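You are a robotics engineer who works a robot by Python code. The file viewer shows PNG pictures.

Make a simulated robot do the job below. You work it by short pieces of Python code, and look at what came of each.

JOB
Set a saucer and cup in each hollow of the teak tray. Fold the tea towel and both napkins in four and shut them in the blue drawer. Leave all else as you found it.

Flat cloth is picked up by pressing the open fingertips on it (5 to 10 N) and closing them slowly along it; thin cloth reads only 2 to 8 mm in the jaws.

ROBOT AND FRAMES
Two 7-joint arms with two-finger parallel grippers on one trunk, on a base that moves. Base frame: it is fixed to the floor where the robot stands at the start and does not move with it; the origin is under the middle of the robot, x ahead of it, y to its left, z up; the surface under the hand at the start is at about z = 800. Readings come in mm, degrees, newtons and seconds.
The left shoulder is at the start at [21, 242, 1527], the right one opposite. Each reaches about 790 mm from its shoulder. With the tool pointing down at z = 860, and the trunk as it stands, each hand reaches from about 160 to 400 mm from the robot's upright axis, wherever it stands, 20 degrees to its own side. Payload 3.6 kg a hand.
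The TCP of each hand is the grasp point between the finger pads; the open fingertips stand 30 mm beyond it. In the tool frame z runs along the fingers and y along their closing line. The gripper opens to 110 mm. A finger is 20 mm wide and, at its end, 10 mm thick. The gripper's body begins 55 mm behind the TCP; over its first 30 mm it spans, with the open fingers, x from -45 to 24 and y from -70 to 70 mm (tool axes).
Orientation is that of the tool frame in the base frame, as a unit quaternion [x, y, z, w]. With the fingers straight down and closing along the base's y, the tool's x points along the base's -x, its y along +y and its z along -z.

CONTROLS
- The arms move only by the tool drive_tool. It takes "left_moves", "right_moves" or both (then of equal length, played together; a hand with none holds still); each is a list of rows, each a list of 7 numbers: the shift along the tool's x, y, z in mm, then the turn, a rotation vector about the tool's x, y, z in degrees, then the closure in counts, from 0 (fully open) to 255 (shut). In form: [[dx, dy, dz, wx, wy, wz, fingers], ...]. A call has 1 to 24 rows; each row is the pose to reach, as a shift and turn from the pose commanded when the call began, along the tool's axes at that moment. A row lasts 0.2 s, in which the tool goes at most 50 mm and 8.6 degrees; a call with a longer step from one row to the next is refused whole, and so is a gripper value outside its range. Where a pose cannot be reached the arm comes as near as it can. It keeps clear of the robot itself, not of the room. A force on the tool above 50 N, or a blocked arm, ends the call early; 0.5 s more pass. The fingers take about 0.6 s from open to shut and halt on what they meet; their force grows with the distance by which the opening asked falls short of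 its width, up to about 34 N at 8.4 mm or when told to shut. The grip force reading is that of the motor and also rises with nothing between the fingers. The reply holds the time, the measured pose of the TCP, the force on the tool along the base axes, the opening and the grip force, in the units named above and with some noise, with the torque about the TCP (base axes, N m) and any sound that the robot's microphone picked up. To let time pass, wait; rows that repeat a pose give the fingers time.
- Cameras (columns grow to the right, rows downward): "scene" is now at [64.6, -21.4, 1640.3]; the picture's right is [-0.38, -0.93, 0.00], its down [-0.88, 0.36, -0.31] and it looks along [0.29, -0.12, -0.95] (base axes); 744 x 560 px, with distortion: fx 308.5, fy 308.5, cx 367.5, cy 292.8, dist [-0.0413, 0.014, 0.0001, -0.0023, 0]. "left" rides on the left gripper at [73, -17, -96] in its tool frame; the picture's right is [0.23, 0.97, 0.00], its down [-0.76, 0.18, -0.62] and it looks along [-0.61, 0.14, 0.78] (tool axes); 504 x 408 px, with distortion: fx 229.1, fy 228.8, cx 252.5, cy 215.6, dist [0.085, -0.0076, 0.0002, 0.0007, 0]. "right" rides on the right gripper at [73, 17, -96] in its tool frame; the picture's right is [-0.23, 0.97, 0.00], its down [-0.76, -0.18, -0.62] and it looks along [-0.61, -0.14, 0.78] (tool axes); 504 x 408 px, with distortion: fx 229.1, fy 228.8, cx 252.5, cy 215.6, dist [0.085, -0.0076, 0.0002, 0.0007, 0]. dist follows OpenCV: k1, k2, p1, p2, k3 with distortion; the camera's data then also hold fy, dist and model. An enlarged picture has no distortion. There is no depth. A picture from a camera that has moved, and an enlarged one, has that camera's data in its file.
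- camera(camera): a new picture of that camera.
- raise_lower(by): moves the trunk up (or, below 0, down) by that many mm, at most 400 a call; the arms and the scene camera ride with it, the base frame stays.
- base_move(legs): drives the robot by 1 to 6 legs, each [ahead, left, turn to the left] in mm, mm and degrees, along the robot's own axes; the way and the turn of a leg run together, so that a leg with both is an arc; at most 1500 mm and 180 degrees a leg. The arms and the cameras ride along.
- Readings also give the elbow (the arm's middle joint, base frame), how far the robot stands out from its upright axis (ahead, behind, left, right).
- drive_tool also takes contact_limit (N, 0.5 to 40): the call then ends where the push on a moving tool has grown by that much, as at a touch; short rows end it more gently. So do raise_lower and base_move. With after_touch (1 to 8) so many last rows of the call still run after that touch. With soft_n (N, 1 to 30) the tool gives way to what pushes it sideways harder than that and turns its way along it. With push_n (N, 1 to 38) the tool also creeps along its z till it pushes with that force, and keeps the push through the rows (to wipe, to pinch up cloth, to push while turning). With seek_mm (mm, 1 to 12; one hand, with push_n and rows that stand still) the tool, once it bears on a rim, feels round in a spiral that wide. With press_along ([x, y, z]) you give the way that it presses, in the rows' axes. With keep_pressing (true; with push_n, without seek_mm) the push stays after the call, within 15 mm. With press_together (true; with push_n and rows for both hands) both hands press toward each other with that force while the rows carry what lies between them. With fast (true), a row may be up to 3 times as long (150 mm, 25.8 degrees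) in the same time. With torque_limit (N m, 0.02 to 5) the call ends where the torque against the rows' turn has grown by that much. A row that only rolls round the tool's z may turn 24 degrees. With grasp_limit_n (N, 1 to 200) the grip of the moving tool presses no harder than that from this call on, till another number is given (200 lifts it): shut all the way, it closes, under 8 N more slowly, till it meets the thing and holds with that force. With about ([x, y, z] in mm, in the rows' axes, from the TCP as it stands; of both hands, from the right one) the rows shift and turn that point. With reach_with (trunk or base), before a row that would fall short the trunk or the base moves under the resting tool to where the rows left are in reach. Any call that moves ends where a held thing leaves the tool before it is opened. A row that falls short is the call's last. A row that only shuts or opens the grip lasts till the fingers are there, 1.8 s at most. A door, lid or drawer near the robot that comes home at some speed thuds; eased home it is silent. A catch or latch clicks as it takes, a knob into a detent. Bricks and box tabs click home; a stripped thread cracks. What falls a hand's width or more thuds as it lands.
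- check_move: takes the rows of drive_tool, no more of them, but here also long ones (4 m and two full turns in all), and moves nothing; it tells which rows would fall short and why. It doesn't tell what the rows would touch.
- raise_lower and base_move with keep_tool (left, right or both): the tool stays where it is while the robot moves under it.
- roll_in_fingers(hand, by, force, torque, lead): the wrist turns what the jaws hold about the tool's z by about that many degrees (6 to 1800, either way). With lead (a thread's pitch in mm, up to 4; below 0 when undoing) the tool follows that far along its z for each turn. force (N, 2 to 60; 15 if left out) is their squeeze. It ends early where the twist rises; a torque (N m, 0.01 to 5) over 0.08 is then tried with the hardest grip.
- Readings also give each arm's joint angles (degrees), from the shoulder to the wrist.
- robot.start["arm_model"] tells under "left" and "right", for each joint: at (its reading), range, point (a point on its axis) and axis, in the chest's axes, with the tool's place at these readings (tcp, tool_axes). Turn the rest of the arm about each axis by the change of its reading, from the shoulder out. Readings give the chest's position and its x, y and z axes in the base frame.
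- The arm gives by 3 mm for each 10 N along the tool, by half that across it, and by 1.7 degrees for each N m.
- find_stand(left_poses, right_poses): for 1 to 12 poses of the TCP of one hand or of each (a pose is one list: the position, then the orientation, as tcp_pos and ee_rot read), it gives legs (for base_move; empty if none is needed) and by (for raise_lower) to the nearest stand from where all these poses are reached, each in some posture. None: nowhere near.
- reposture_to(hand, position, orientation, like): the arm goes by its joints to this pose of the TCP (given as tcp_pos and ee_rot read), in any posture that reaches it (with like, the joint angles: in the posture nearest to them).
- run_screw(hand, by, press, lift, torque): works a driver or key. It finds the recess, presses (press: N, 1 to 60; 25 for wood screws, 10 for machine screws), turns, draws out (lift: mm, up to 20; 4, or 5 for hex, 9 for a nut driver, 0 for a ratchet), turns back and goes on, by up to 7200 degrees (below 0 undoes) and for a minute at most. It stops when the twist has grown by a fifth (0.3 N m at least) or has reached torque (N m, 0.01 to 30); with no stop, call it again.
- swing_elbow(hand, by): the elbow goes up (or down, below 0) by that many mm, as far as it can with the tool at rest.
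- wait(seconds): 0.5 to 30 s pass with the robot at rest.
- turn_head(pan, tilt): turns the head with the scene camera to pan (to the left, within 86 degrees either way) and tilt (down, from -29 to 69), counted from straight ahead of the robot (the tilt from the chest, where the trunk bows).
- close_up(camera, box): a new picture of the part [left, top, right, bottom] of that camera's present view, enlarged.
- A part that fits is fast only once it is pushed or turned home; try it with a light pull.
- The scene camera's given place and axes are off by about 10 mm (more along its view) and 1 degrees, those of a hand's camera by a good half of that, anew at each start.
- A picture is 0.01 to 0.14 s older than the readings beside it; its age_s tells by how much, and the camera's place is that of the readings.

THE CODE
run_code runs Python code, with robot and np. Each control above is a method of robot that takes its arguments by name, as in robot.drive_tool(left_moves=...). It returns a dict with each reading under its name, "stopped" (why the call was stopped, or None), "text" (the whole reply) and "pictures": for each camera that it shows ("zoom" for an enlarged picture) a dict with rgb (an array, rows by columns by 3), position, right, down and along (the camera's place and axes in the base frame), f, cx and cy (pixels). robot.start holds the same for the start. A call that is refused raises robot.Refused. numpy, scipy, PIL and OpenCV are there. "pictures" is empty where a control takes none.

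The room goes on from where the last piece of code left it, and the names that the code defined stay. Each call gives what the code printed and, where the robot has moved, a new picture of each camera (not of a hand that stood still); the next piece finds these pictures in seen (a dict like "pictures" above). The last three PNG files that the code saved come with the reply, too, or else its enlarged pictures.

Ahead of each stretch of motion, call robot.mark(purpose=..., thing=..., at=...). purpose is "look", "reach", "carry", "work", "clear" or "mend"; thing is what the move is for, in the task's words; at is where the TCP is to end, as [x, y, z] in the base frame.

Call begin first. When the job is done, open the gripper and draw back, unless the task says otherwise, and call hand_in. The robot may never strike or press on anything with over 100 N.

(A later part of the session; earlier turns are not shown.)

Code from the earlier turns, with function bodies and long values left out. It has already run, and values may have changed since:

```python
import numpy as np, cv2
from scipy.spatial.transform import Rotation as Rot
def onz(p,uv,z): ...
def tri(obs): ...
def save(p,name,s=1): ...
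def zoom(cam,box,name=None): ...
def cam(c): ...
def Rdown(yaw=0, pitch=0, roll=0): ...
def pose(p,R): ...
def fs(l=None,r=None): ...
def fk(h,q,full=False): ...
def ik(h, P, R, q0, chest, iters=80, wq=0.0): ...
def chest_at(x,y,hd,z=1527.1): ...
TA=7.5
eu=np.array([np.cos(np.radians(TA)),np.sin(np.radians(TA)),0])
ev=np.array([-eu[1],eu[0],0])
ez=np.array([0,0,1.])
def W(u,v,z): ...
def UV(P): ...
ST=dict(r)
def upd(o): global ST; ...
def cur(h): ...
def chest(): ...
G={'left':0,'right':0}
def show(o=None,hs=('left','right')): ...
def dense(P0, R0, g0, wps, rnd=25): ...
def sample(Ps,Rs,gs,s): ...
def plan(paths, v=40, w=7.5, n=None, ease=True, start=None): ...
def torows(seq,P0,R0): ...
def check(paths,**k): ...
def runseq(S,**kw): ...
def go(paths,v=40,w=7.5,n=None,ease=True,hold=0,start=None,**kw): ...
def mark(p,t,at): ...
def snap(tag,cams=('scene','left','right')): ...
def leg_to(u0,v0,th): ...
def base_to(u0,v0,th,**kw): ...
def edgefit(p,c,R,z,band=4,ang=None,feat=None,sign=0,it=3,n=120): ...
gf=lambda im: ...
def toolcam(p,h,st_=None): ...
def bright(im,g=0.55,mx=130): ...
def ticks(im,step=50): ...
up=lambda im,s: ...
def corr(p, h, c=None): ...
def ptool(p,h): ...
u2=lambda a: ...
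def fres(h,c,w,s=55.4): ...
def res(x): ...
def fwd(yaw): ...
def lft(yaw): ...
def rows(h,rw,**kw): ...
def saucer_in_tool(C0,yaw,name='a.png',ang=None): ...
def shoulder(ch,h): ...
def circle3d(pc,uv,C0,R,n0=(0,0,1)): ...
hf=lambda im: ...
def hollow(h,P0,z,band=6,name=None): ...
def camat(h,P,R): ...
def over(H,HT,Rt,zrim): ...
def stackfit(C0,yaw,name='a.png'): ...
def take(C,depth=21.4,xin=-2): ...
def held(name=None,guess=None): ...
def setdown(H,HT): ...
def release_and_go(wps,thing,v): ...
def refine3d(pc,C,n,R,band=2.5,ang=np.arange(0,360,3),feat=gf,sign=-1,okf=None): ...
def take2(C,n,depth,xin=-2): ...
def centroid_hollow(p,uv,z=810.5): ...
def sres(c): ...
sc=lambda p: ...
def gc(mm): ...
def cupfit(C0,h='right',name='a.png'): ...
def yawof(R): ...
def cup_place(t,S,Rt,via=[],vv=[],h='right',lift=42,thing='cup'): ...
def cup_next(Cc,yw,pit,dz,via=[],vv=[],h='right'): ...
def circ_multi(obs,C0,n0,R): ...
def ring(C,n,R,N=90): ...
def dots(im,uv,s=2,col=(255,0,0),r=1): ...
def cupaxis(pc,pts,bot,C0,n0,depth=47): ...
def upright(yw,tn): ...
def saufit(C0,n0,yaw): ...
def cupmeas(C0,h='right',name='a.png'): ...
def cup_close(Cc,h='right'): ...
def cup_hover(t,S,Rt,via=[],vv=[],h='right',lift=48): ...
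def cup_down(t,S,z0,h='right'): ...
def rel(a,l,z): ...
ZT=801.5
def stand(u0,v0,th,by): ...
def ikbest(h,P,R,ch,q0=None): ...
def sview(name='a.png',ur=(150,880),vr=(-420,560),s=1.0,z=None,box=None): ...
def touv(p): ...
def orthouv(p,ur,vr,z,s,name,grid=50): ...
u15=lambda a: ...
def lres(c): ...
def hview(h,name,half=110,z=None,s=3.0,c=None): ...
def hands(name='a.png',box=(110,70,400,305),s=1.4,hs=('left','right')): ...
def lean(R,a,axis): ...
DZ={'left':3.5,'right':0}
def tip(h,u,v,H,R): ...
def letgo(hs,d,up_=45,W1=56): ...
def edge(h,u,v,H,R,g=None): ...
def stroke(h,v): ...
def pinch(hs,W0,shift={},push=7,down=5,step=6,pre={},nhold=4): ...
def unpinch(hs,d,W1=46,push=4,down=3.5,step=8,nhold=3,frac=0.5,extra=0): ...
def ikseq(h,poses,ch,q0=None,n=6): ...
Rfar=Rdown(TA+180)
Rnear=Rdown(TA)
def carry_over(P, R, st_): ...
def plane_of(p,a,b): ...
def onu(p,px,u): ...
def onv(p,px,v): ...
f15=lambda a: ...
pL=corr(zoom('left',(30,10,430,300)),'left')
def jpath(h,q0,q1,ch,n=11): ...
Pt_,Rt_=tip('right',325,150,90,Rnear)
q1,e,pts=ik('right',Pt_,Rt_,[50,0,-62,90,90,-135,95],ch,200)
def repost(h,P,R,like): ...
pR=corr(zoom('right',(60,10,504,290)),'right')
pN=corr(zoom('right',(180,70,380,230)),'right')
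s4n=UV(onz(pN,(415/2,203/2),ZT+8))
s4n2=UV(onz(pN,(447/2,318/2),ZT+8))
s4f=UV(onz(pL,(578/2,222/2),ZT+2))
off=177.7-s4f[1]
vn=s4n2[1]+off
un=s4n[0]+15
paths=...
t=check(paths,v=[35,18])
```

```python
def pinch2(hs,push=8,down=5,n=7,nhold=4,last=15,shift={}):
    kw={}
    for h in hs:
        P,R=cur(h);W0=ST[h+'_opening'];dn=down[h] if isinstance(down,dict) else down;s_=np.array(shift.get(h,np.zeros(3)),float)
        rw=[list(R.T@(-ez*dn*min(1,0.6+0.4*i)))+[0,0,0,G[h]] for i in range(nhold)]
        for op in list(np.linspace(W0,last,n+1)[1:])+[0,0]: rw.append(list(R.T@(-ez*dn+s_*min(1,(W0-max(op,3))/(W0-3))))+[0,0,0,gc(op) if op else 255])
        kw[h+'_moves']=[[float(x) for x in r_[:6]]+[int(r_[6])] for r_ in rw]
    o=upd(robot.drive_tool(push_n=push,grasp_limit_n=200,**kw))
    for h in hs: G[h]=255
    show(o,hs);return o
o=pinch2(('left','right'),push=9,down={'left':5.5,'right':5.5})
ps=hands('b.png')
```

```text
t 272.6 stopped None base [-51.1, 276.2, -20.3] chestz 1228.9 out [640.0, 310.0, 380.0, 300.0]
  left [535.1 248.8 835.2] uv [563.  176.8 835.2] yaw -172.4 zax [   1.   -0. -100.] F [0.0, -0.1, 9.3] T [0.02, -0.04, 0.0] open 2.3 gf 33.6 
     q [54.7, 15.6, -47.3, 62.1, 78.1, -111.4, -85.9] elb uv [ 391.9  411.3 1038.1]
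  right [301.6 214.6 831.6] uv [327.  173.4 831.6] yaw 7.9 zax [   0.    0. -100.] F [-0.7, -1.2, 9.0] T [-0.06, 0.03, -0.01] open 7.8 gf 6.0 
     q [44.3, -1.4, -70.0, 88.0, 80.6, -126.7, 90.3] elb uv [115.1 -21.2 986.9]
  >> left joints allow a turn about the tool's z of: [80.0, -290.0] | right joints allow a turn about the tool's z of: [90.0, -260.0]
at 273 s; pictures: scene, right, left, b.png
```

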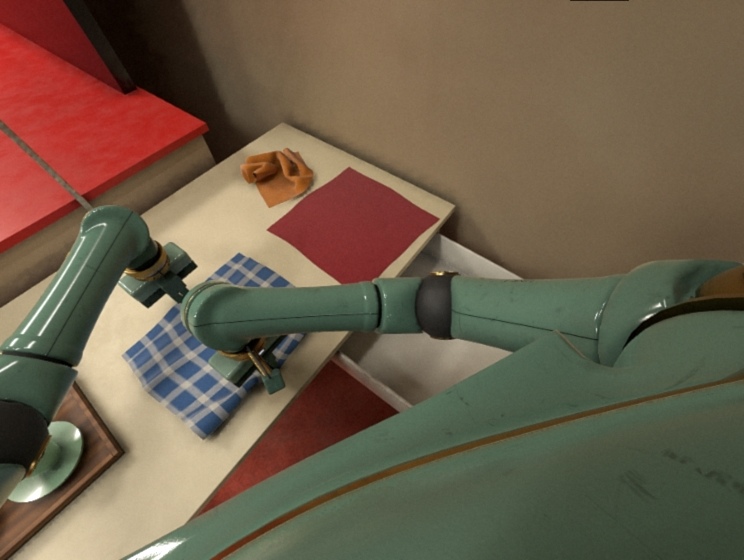

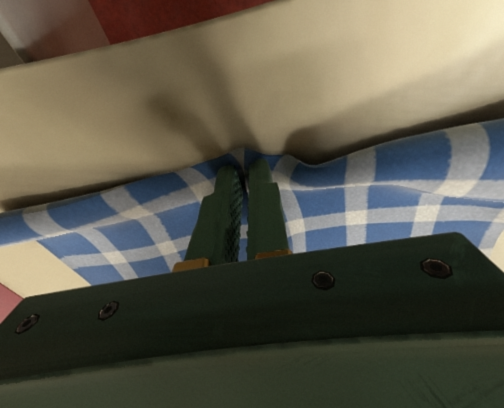

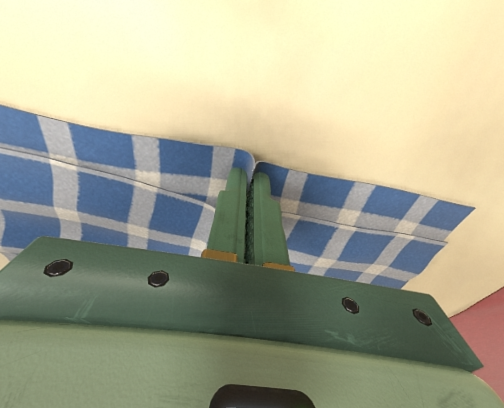

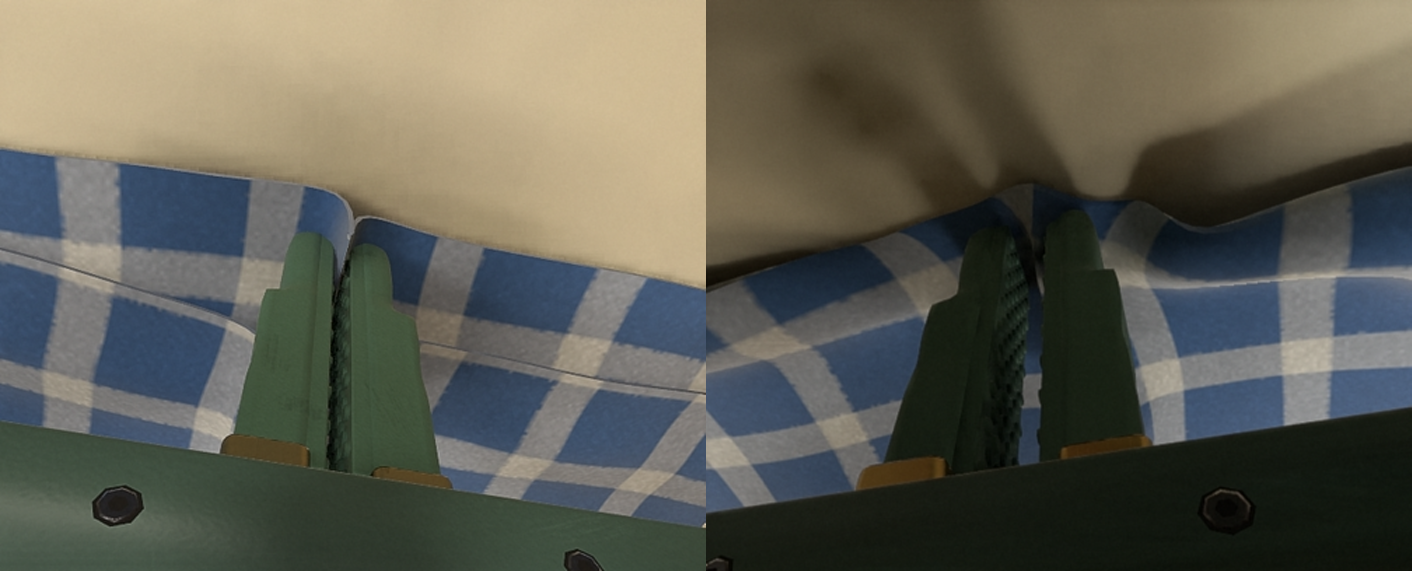

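```python
print(o['text'])
o=rows('right',[[0,0,-1.5,0,0,0,255],[0,0,-2,0,0,0,255]],grasp_limit_n=200)
```

```text
time_s: 272.6
left_tcp_pos: [535.1, 248.8, 835.2]
left_ee_rot: [0.998, 0.066, 0.004, 0.002]
left_force: [0.0, -0.1, 9.3]
left_mean force: [-0.15, -0.03, 9.22]
left_wrist_torque: [0.02, -0.04, 0.0]
left_opening: 2.3
left_finger_force: 33.6
left_joint angles: [54.7, 15.6, -47.3, 62.1, 78.1, -111.4, -85.9]
left_elbow: [334.9, 458.9, 1038.1]
right_tcp_pos: [301.6, 214.6, 831.6]
right_ee_rot: [-0.069, 0.998, 0.002, 0.001]
right_force: [-0.7, -1.2, 9.0]
right_mean force: [-0.47, -1.08, 9.05]
right_wrist_torque: [-0.06, 0.03, -0.01]
right_opening: 7.8
right_finger_force: 6.0
right_joint angles: [44.3, -1.4, -70.0, 88.0, 80.6, -126.7, 90.3]
right_elbow: [116.9, -6.0, 986.9]
left joints allow a turn about the tool's z of: [80.0, -290.0]
right joints allow a turn about the tool's z of: [90.0, -260.0]
trunk travel left (down, up): [-343.0, 421.0]
robot x, y, heading: [-51.1, 276.2, -20.3]
stands out: [640.0, 310.0, 380.0, 300.0]
chest position: [-17.0, 263.9, 1228.9]
chest axes: [[0.932, -0.3449, -0.1116], [0.3471, 0.9378, 0.0003], [0.1046, -0.0391, 0.9937]]
head pan, tilt: [-25.0, 60.1]
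t 273.1 stopped None base [-51.1, 276.2, -20.3] chestz 1228.8 out [640.0, 310.0, 380.0, 300.0]
  right [301.4 214.4 831.6] uv [326.8 173.2 831.6] yaw 7.9 zax [   0.    0. -100.] F [0.2, -0.1, 6.2] T [0.0, -0.04, 0.01] open 7.5 gf 6.2 
     q [44.3, -1.3, -70.0, 88.2, 80.6, -126.7, 90.4] elb uv [115.1 -21.2 986.9]
  >> right joints allow a turn about the tool's z of: [80.0, -260.0]
at 273 s; pictures: scene
```

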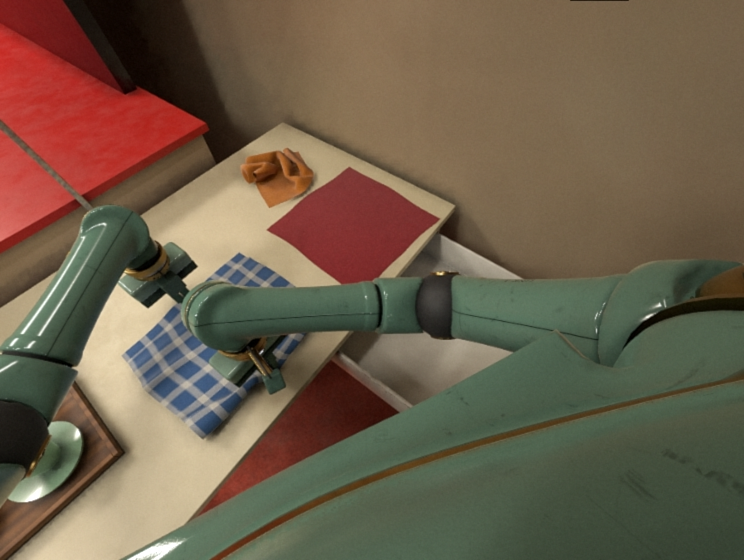

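```python
mark('mend','tea towel',cur('right')[0])
o=rows('right',[[0,0,0,0,0,0,gc(14)],[0,0,0,0,0,0,255],[0,0,0,0,0,0,255]])
ps=hands('b.png')
```

```text
t 280.1 stopped None base [-51.1, 276.2, -20.3] chestz 1228.9 out [640.0, 310.0, 380.0, 300.0]
  right [302.1 214.4 832. ] uv [327.5 173.1 832. ] yaw 7.9 zax [  -0.    0. -100.] F [-0.7, -0.4, 3.0] T [0.06, 0.04, 0.0] open 6.5 gf 12.3 
     q [44.4, -1.4, -70.0, 88.0, 80.7, -126.7, 90.3] elb uv [115.1 -21.2 986.9]
  >> right joints allow a turn about the tool's z of: [80.0, -260.0]
at 280 s; pictures: scene, b.png
```

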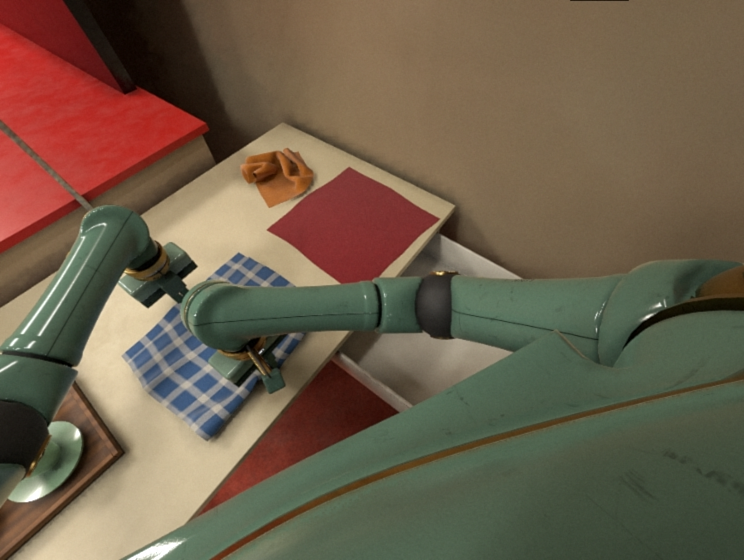

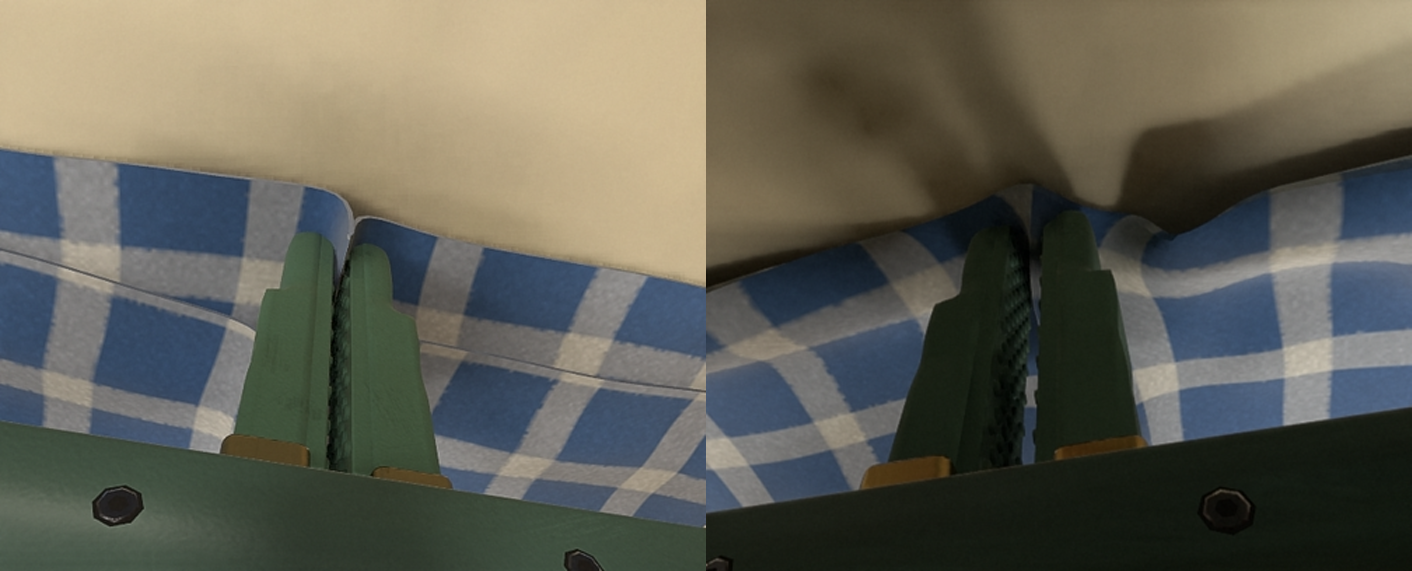

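```python
paths={'left':[tip('left',563,177,20,Rfar),tip('left',545,170,178,Rfar)],'right':[tip('right',327,173,20,Rnear),tip('right',308,166,178,Rnear)]}
t=check(paths,v=[12,30])
mark('carry','tea towel',W(75,-215,714))
if 'every row' in t:
    o=go(paths,v=[12,30])
    ps=hands('b.png',box=(0,0,504,408),s=1.4)
    p=sc(zoom('scene',(80,150,380,400)));save(up(p['rgb'],1.3),'a.png')
```

```text
8 rows: every row is in reach
t 282.9 stopped None base [-51.1, 276.2, -20.3] chestz 1228.6 out [630.0, 310.0, 410.0, 300.0]
  left [ 518.9  238.9 1008.5] uv [ 545.6  169.1 1008.5] yaw -172.5 zax [  -1.    0. -100.] F [-0.5, -0.1, 0.1] T [0.02, -0.01, -0.01] open 2.3 gf 33.9 
     q [70.7, 21.7, -52.0, 79.5, 116.5, -143.4, -51.6] elb uv [ 437.   422.6 1112.9]
  right [ 283.3  205.  1006.2] uv [ 307.6  166.3 1006.2] yaw 7.5 zax [   0.    0. -100.] F [0.1, -0.1, 0.6] T [0.03, -0.03, 0.01] open 2.1 gf 33.8 
     q [74.3, 2.8, -75.6, 106.9, 124.4, -138.6, 123.4] elb uv [ 187.7  -84.4 1114.8]
  >> left joints allow a turn about the tool's z of: [130.0, -240.0] | right joints allow a turn about the tool's z of: [120.0, -310.0]
at 283 s; pictures: scene, right, left, b.png, a.png
```

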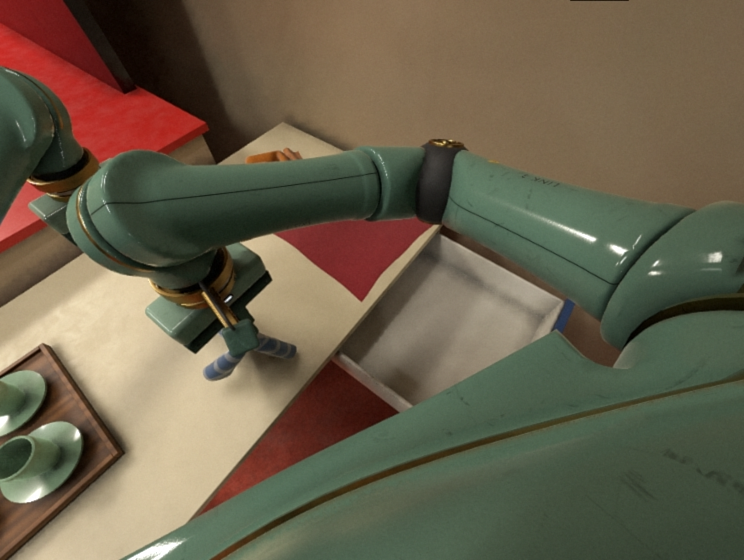

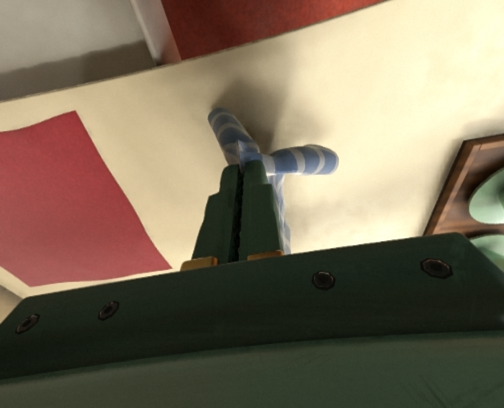

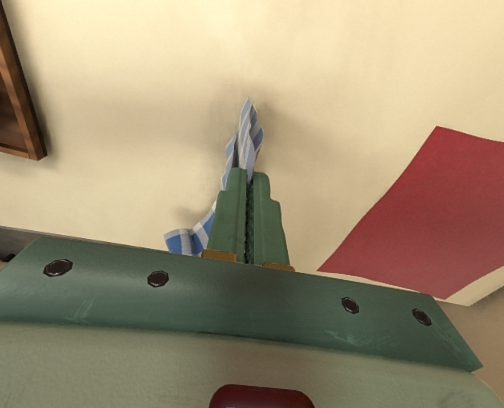

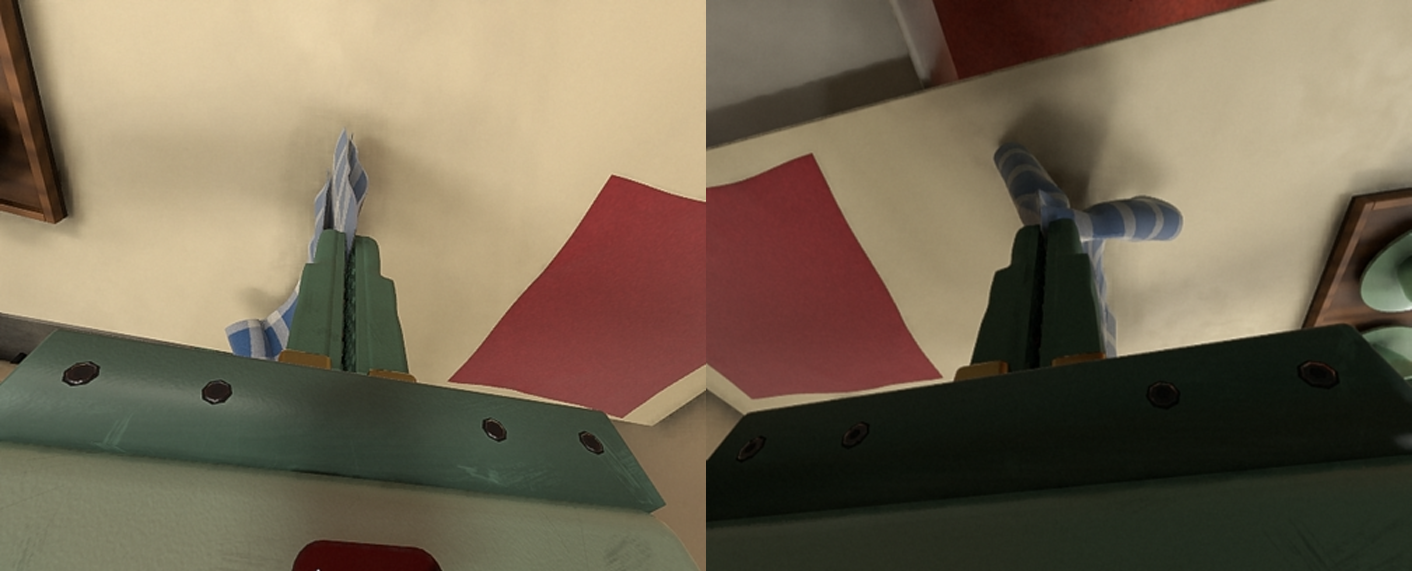

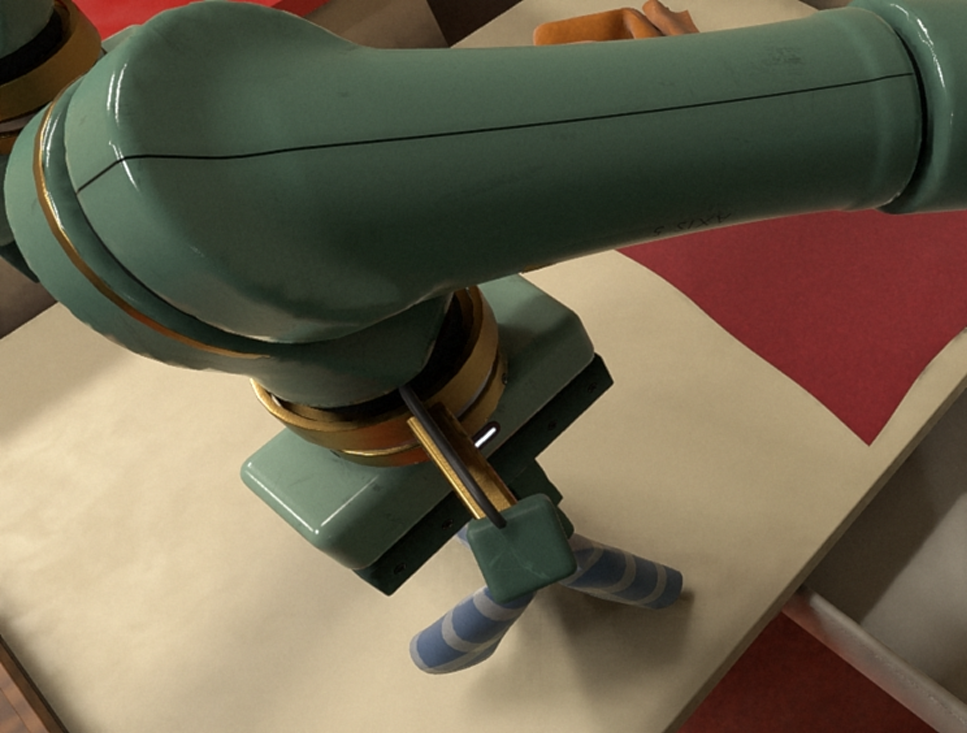

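```python
def pair(c,ang,d,z,yl=-180,yr=0,ln=0,lax=None):
    # c: centre uv, ang: direction right->left hand (deg from +u), z: fingertip height (absolute), returns waypoints
    e=eu*np.cos(np.radians(ang))+ev*np.sin(np.radians(ang));out={}
    for h,s,y in (('left',1,yl),('right',-1,yr)):
        R=Rdown(TA+ang+y)
        if ln: R=lean(R,ln,e)
        out[h]=(W(c[0],c[1],z+DZ[h])+e*s*d/2-R[:,2]*30,R)
    return out
def topaths(ws,g=None): return {h:[w_[h] for w_ in ws] for h in ('left','right')}
pl,_=cur('left');pr,_=cur('right');dT=np.linalg.norm((pl-pr)[:2]);c0_=UV((pl+pr)/2)[:2];print(dT,c0_)
x,y,hd=ST['robot x, y, heading'];b0=UV([x,y,0])[:2];TH2=-53;dth=TH2-(hd-TA)
def rot2(a): a=np.radians(a);return np.array([[np.cos(a),-np.sin(a)],[np.sin(a),np.cos(a)]])
c1_=b0+rot2(-dth)@(np.array([222,-105])-b0);a1=89-dth;print(c1_,a1)
ws=[pair(c0_+(c1_-c0_)*s,a1*s,dT,ZT+178+27*min(1,s*4)) for s in np.linspace(0.125,1,8)]
paths=topaths(ws)
t=check(paths,v=35,w=7)
if 'every row' in t:
    o=go(paths,v=35,w=7)
    p=sc(zoom('scene',(150,100,500,400)));save(up(p['rgb'],1.3),'a.png')
```

```text
238.026406098147 [426.6 167.7]
[363.6  32.4] 114.2
18 rows: every row is in reach
t 288.7 stopped None base [-51.1, 276.2, -20.3] chestz 1228.9 out [620.0, 310.0, 370.0, 390.0]
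  left [ 293.9  180.6 1040.3] uv [ 315.   140.7 1040.3] yaw -58.4 zax [  -0.   -0. -100.] F [0.2, -0.3, -0.2] T [-0.01, -0.02, -0.05] open 2.3 gf 33.6 
     q [96.1, 19.7, -88.9, 116.3, 126.1, -110.8, 94.4] elb uv [ 453.6  395.2 1226. ]
  right [ 418.3  -21.4 1036.7] uv [ 411.9  -75.8 1036.7] yaw 121.2 zax [  -1.   -1. -100.] F [-0.2, 0.1, 0.3] T [0.04, 0.02, -0.04] open 2.1 gf 34.0 
     q [77.8, 17.8, -59.3, 78.0, 121.2, -141.5, -35.3] elb uv [ 149.4 -160.1 1144.1]
  >> left joints allow a turn about the tool's z of: [300.0, -140.0] | right joints allow a turn about the tool's z of: [250.0, -150.0]
at 289 s; pictures: scene, right, left, a.png
```

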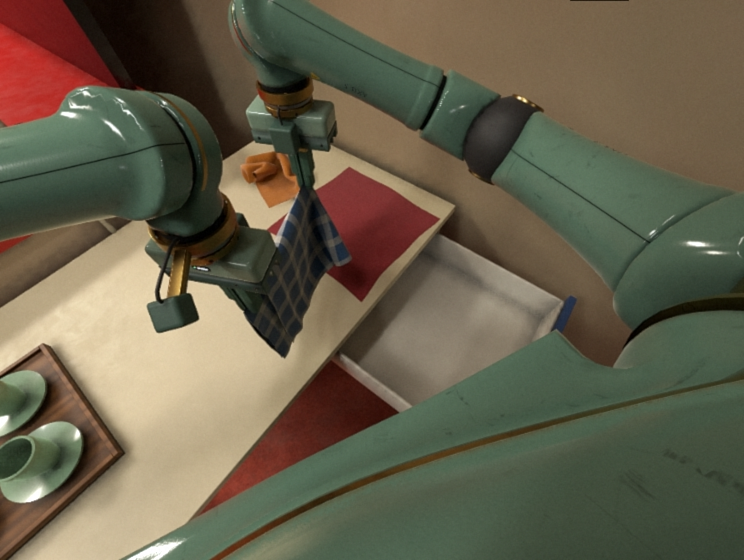

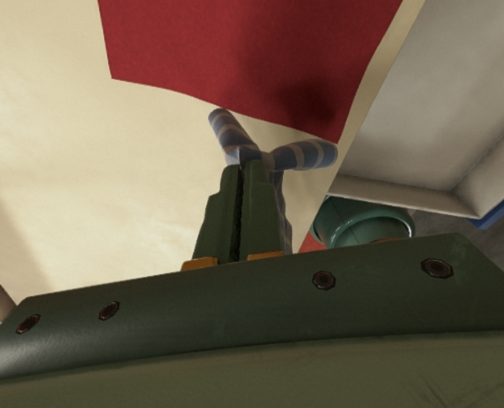

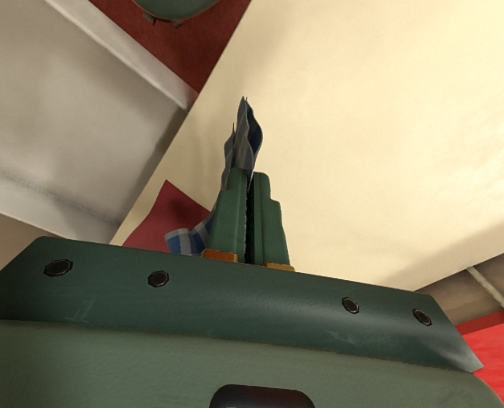

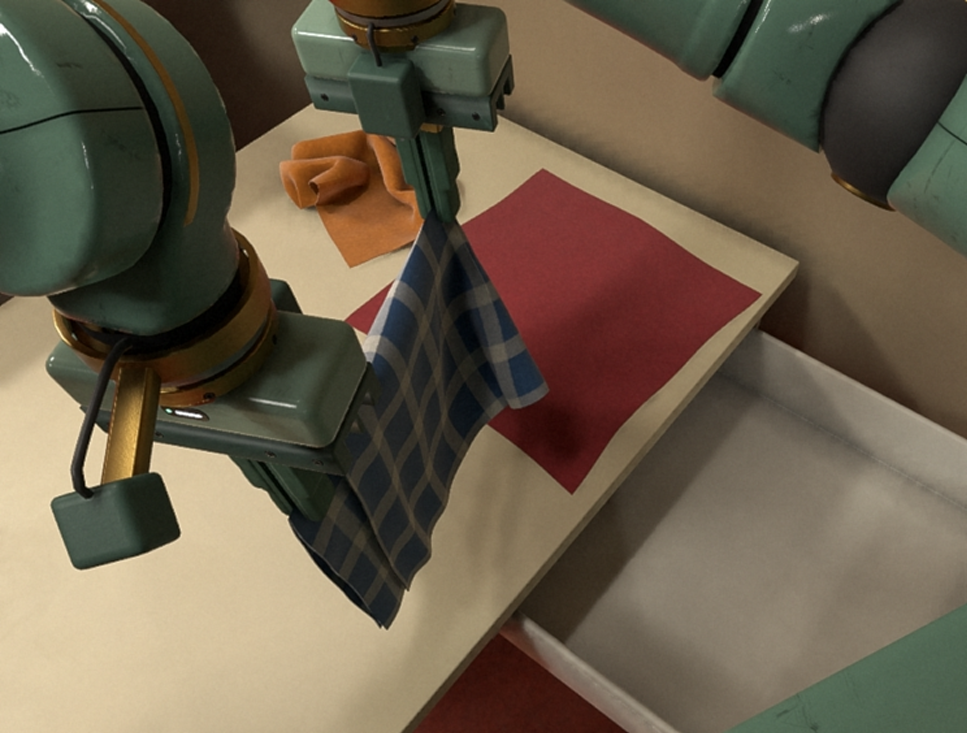

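```python
pS=p;pr_=corr(zoom('right',(170,80,370,240)),'right');pl_=corr(zoom('left',(140,80,340,270)),'left')
save(np.hstack([up(pr_['rgb'],1.4),up(pl_['rgb'],1.4)]),'b.png')
cr_=corr(cam('right'),'right');cl_=corr(cam('left'),'left')
Pr,Rr=cur('right');Pl,Rl=cur('left');tipR=Pr+Rr[:,2]*30;e_=(Pl-Pr);e_[2]=0;e_/=np.linalg.norm(e_);n_=np.cross(ez,e_)
loc=lambda X:np.round([(X-tipR)@e_,(X-tipR)@n_,(X-tipR)[2]],0)
B,r_=tri([(pS,(546/1.3,392/1.3)),(cr_,(337,155)),(cl_,(166,234))]);print('B',loc(B),r_)
C_,r_=tri([(pS,(388/1.3,628/1.3)),(cl_,(245,97))]);print('Lcorner',loc(C_),r_)
for dz in (140,150,160): print('A',loc(onz(cr_,(213,110),tipR[2]-dz)))
```

```text
B [  58.   85. -113.] [3.10547222215812, 0.43805124678016893, 2.9353590369684057]
Lcorner [ 249.    9. -166.] [1.9020714354466268, 1.9020714354465946]
A [ -10.  -35. -140.]
A [  -8.  -37. -150.]
A [  -5.  -39. -160.]
at 291 s; pictures: b.png
```

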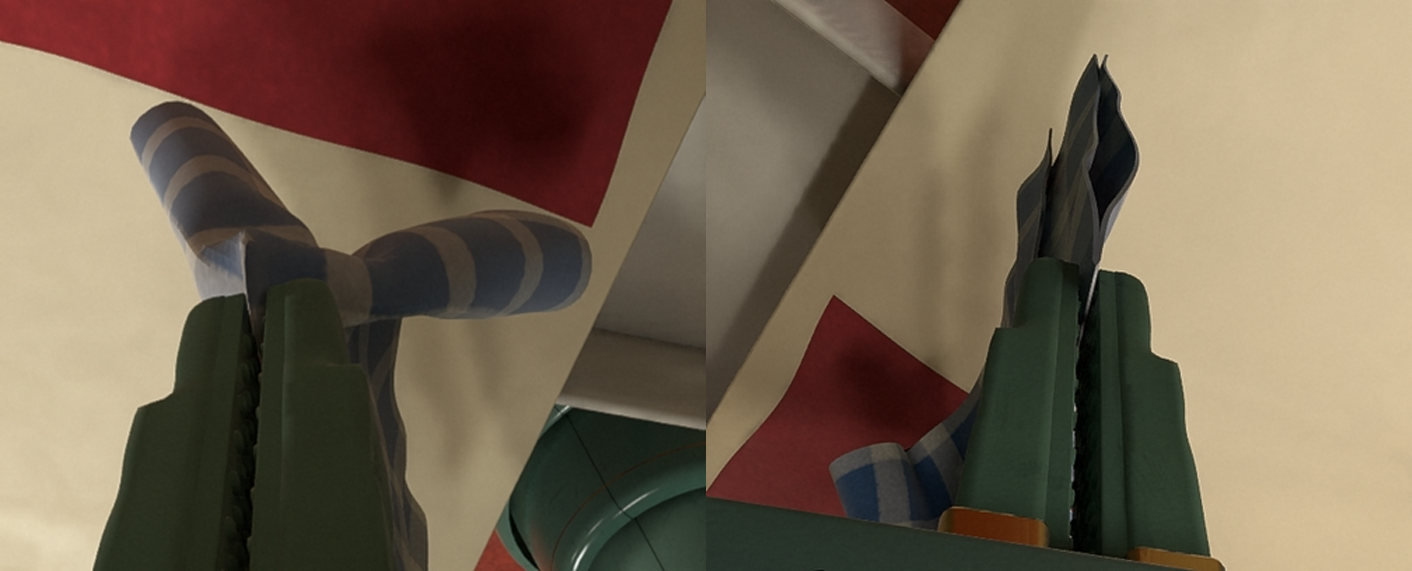

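```python
ZF=679
def pairD(v,H,uR=-50,d=None,leanL=0,leanR=0,ln=0):
    d=d or dT;out={}
    for h,u,y,l in (('left',uR+d,-180,leanL),('right',uR,0,leanR)):
        R=lean(Rdown(TA-0.9+y),-l,ev)   # l>0: fingers point toward +u
        if ln: R=lean(R,ln,eu)          # ln>0: fingers point toward +v
        out[h]=(W(u,v-0.015*(u-60),ZF+DZ[h]+H)-R[:,2]*30,R)
    return out
print(np.round(UV(pairD(0,0,leanL=20,ln=10)['left'][1].T),2))
for st_,by_ in (((20,270,-88),-300),((40,268,-88),-300),((30,268,-85),-350)):
    ch2=stand(*st_,by_);print(st_,by_)
    ws=[pairD(-60,327),pairD(-35,160,leanL=5),pairD(-90,150,leanL=8),pairD(-250,8,leanL=20,ln=10),pairD(-268,20,leanL=20,ln=10)]
    for h in ('left','right'):
        for r_ in ikseq(h,[w_[h] for w_ in ws],ch2,q0=[75,25,-60,100,120,-135,20]): print('  ',h,r_)
```

```text
[[ 0.9 -0.1  0.3]
 [-0.  -1.  -0.2]
 [ 0.3  0.2 -0.9]]
(20, 270, -88) -300
   left (np.float64(0.0), [79, 43, -70, 134, 134, -132, 43], [465, -14, 1159])
   left (np.float64(0.1), [48, 39, -73, 128, 97, -130, 34], [445, 45, 1036])
   left (np.float64(0.0), [51, 34, -71, 115, 98, -131, 27], [422, 25, 1036])
   left (np.float64(20.8), [55, -3, -61, 30, 61, -100, -30], [230, -27, 1032])
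   left (np.float64(27.1), [56, -4, -54, 30, 55, -101, -32], [228, -30, 1036])
   right (np.float64(0.0), [83, 28, -77, 129, 131, -129, 59], [-332, -86, 1165])
   right (np.float64(0.1), [51, 29, -79, 124, 94, -126, 45], [-336, -8, 1023])
   right (np.float64(0.0), [51, 27, -73, 113, 93, -123, 33], [-328, -13, 1023])
   right (np.float64(4.2), [61, -12, -54, 7, 70, -82, -45], [-124, -51, 1065])
   right (np.float64(13.8), [56, -6, -43, 26, 61, -93, -36], [-159, -44, 1039])
(40, 268, -88) -300
   left (np.float64(0.0), [80, 39, -72, 133, 134, -132, 47], [467, -30, 1160])
   left (np.float64(0.1), [50, 36, -76, 127, 98, -131, 38], [449, 30, 1034])
   left (np.float64(0.0), [52, 31, -74, 114, 98, -131, 30], [427, 12, 1035])
   left (np.float64(22.0), [56, -6, -62, 27, 61, -99, -29], [235, -29, 1036])
   left (np.float64(28.2), [57, -6, -60, 27, 60, -99, -30], [236, -34, 1043])
   right (np.float64(0.0), [82, 32, -76, 132, 132, -129, 57], [-332, -79, 1164])
   right (np.float64(0.1), [49, 32, -77, 127, 94, -126, 43], [-335, 1, 1024])
   right (np.float64(0.0), [49, 30, -72, 116, 93, -122, 31], [-326, -5, 1024])
   right (np.float64(0.2), [58, -4, -60, 21, 77, -88, -39], [-143, -51, 1045])
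   right (np.float64(6.1), [59, -7, -44, 17, 63, -90, -42], [-133, -56, 1055])
(30, 268, -85) -350
   left (np.float64(0.0), [91, 37, -71, 131, 144, -132, 46], [465, -27, 1153])
   left (np.float64(0.1), [62, 35, -78, 131, 111, -134, 44], [451, 13, 1021])
   left (np.float64(0.0), [63, 30, -76, 118, 111, -136, 37], [431, -2, 1019])
   left (np.float64(1.7), [66, -15, -68, 11, 70, -99, -35], [192, -42, 1029])
   left (np.float64(9.6), [66, -12, -67, 18, 71, -103, -32], [208, -46, 1029])
   right (np.float64(0.2), [93, 33, -74, 134, 142, -128, 62], [-328, -108, 1163])
   right (np.float64(0.1), [61, 34, -80, 134, 105, -127, 56], [-335, -55, 1014])
   right (np.float64(0.1), [59, 34, -75, 124, 104, -126, 43], [-335, -53, 1010])
   right (np.float64(0.0), [55, 11, -60, 54, 86, -105, -16], [-217, -62, 976])
   right (np.float64(0.0), [58, 9, -60, 48, 86, -106, -18], [-206, -72, 988])
at 291 s; pictures: none, as the robot has not moved
```

```python
SL=(30,272,-85)
tgt=pairD(-45,327)
fin={h:carry_over(*tgt[h],SL) for h in tgt}
pl,_=cur('left');pr,_=cur('right');c0_=UV((pl+pr)/2)[:2];c1_=UV((fin['left'][0]+fin['right'][0])/2)[:2]
e_=UV(fin['left'][0]-fin['right'][0]);a1=np.degrees(np.arctan2(e_[1],e_[0]));e_=UV(pl-pr);a0=np.degrees(np.arctan2(e_[1],e_[0]));print(c0_,c1_,a0,a1)
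ws=[pair(c0_+(c1_-c0_)*s,a0+(a1-a0)*s,dT,ZT+205) for s in np.linspace(0.2,1,5)]
paths=topaths(ws)
t=check(paths,v=35,w=7)
mark('carry','tea towel',pairD(-250,8)['right'][0])
if 'every row' in t:
    o=go(paths,v=35,w=7)
    print(leg_to(*SL))
    o=base_to(*SL)
    ps=hands('b.png',box=(0,0,504,408),s=1.4)
```

```text
[363.4  32.4] [273.1 141.5] 114.12648902767468 56.34062775635534
10 rows: every row is in reach
t 292.9 stopped None base [-51.1, 276.2, -20.3] chestz 1228.7 out [400.0, 310.0, 480.0, 460.0]
  left [ 305.2  282.6 1039.8] uv [ 339.5  240.3 1039.8] yaw -115.8 zax [   0.   -0. -100.] F [-0.7, -0.8, -0.2] T [0.01, -0.04, 0.03] open 2.3 gf 34.8 
     q [85.5, 38.6, -77.8, 132.4, 130.4, -123.9, 40.2] elb uv [ 457.1  500.7 1182.9]
  right [ 198.3   67.8 1037.1] uv [ 205.5   41.3 1037.1] yaw 64.1 zax [   1.    0. -100.] F [0.2, 0.3, -0.2] T [0.09, -0.02, 0.02] open 2.1 gf 34.1 
     q [89.1, 35.0, -82.6, 135.8, 127.8, -118.7, 56.1] elb uv [  89.6 -222.7 1196.1]
  >> left joints allow a turn about the tool's z of: [240.0, -180.0] | right joints allow a turn about the tool's z of: [170.0, -260.0]
[33.13210593193949, 33.83798847314235, -57.2]
t 296.0 stopped None base [-5.6, 277.2, -77.4] chestz 1228.8 out [400.0, 300.0, 480.0, 460.0]
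  left [ 189.4  -23.9 1039.8] uv [ 184.7  -48.4 1039.8] yaw -173.5 zax [   0.   -0. -100.] F [-0.6, 0.0, -0.3] T [0.0, -0.03, 0.03] open 2.3 gf 34.0 
     q [85.5, 38.7, -77.7, 132.5, 130.4, -123.9, 39.9] elb uv [ 467.4   -7.2 1183. ]
  right [ -49.1  -51.1 1037.2] uv [ -55.3  -44.3 1037.2] yaw 6.9 zax [   1.   -0. -100.] F [-0.1, -0.2, 0.0] T [0.03, -0.08, 0.03] open 2.1 gf 34.1 
     q [89.1, 35.0, -82.6, 135.7, 127.9, -118.8, 55.9] elb uv [-340.6  -89.3 1196.3]
base uv [ 30.6 275.6   0. ] th -84.9
at 296 s; pictures: scene, right, left, b.png
```

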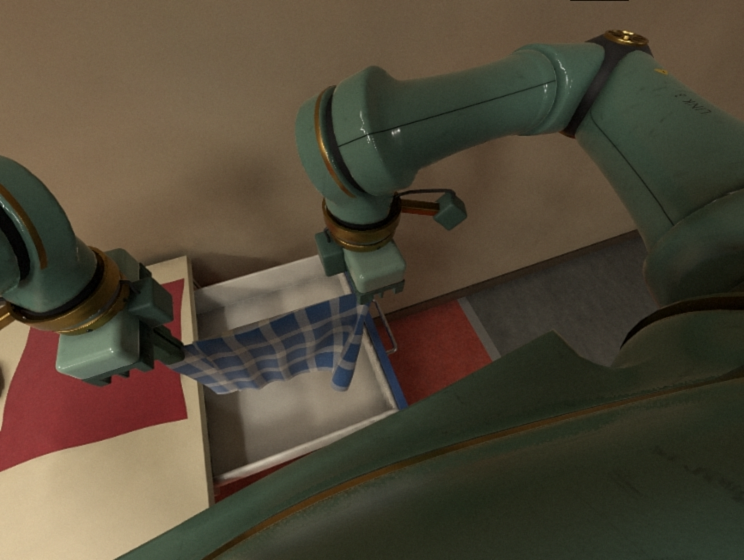

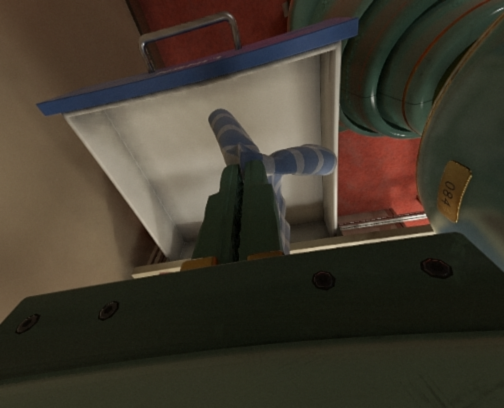

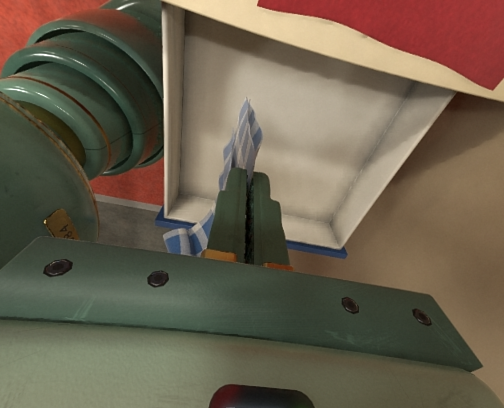

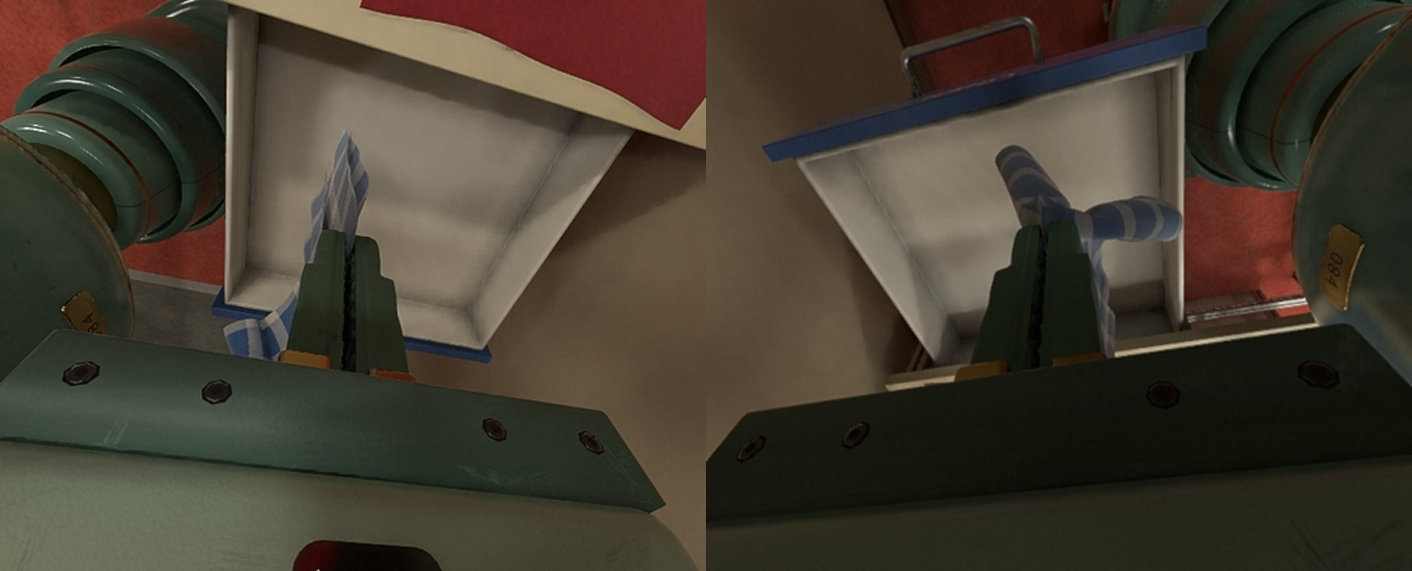

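```python
a_=corr(zoom('left',(140,130,380,280)),'left');b_=corr(zoom('right',(40,10,360,170)),'right')
def br(im,g=1.6): return np.clip(im.astype(float)*g,0,255).astype(np.uint8)
save(up(br(a_['rgb'],1.5),2),'a.png');save(up(br(b_['rgb'],1.5),2),'b.png')
```

```text
at 297 s; pictures: a.png, b.png
```

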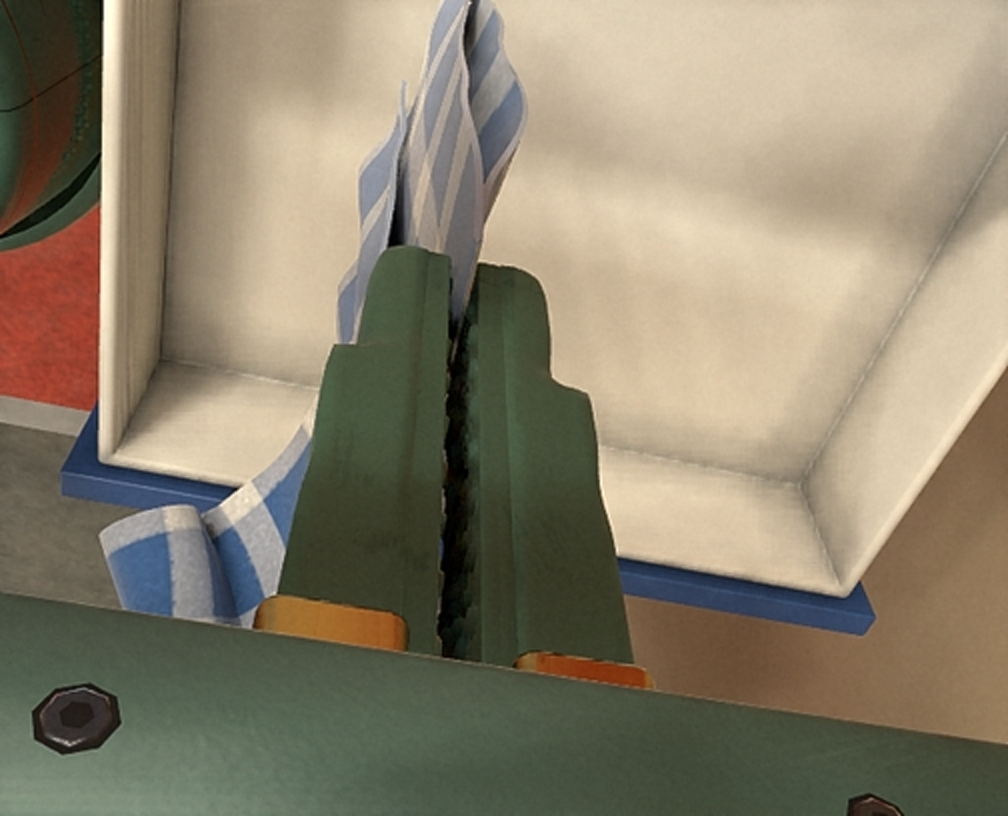

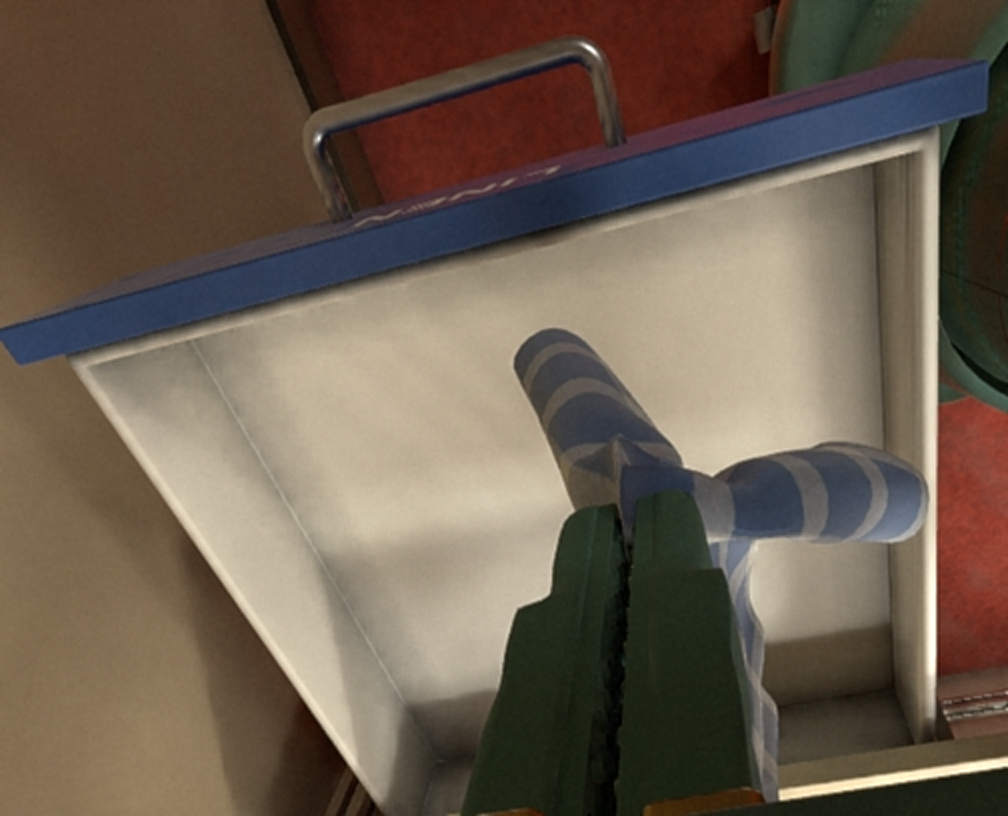

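```python
h2=lambda a:(a[0]/2,a[1]/2)
RN,r1=tri([(a_,h2((115,455))),(b_,h2((922,150)))]);RF,r2=tri([(a_,h2((841,586))),(b_,h2((90,367)))]);print('rim near',UV(RN),r1,'far',UV(RF),r2)
PN,r1=tri([(a_,h2((62,494))),(b_,h2((984,68)))]);print('panel',UV(PN),r1)
print('floor near corner',onu(a_,h2((161,360)),UV(RN)[0]),onv(a_,h2((161,360)),UV(RN)[1]))
print('floor far corner',onu(a_,h2((802,483)),UV(RF)[0]),onv(a_,h2((802,483)),UV(RF)[1]))
print('b floor far line',onv(b_,h2((195,345)),UV(RF)[1]),onv(b_,h2((440,760)),UV(RF)[1]-6),'near',onv(b_,h2((875,170)),UV(RN)[1]),onv(b_,h2((893,688)),UV(RN)[1]-6))
```

```text
rim near [-70.2  71.8 761.2] [2.089046787713216, 2.08904678771321] far [ -76.7 -309.5  766.8] [1.0285116716669325, 1.0285116716670517]
panel [-91.7  93.4 771.1] [3.333463177968733, 3.333463177968813]
floor near corner [-70.2  73.1 676. ] [-66.3  71.8 681.5]
floor far corner [ -76.7 -310.2  679.5] [ -75.8 -309.5  680.7]
b floor far line [ -62.9 -309.5  685. ] [ 280.8 -315.5  680.6] near [-52.9  71.8 658.6] [313.8  65.8 652.5]
at 297 s; pictures: none, as the robot has not moved
```

```python
ZF=680
mark('carry','tea towel',pairD(-238,10,uR=-46)['right'][0])
o=upd(robot.raise_lower(by=-80));show(o)
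ws=[pairD(-25,185,uR=-46),pairD(-25,159,uR=-46),pairD(-80,151,uR=-46),pairD(-135,102,uR=-46,leanL=5)]
ws2=[pairD(-205,38,uR=-46,leanL=19,ln=4),pairD(-240,10,uR=-46,leanL=22,ln=6)]
t=check(topaths(ws+ws2),v=22)
if 'every row' in t:
    o=go(topaths(ws),v=[30,20,20,22])
    ps=hands('b.png',box=(0,0,504,408),s=1.4)
    p=sc(zoom('scene',(170,230,420,490)));save(up(br(p['rgb'],1.4),1.4),'a.png')
```

```text
t 298.8 stopped None base [-5.7, 277.2, -77.4] chestz 1148.8 out [420.0, 300.0, 480.0, 450.0]
  left [189.1 -23.7 960.4] uv [184.4 -48.2 960.4] yaw -173.3 zax [   0.   -0. -100.] F [-0.6, 0.2, 0.0] T [-0.02, -0.03, 0.03] open 2.3 gf 34.6 
     q [110.4, 39.1, -98.7, 137.4, 123.9, -99.6, 32.3] elb uv [ 471.   -30.7 1185. ]
  right [-49.3 -50.4 958.1] uv [-55.5 -43.5 958.1] yaw 7.1 zax [   0.   -1. -100.] F [0.2, -0.3, 0.3] T [0.07, -0.03, 0.03] open 2.1 gf 34.4 
     q [115.6, 33.1, -103.6, 140.6, 120.9, -92.0, 48.4] elb uv [-329.6 -112.9 1211.1]
18 rows: every row is in reach
t 301.5 stopped None base [-5.6, 277.2, -77.4] chestz 1148.5 out [480.0, 300.0, 450.0, 450.0]
  left [ 206.2 -111.2  814.9] uv [ 189.9 -137.2  814.9] yaw -173.3 zax [   9.    1. -100.] F [-0.4, 0.1, 0.3] T [0.0, -0.04, 0.03] open 2.3 gf 34.1 
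     q [90.6, 31.5, -105.1, 111.4, 101.5, -95.0, 16.3] elb uv [ 436.9  -52.5 1089.1]
  right [ -28.1 -138.7  810.9] uv [ -46.  -133.8  810.9] yaw 6.7 zax [   1.    0. -100.] F [-0.2, 0.1, -0.1] T [0.0, -0.03, 0.02] open 2.1 gf 34.2 
     q [93.8, 30.8, -110.6, 115.4, 98.1, -84.1, 28.6] elb uv [-318.7 -122.4 1102.1]
  >> left joints allow a turn about the tool's z of: [190.0, -160.0] | right joints allow a turn about the tool's z of: [140.0, -200.0]
at 302 s; pictures: scene, right, left, b.png, a.png
```

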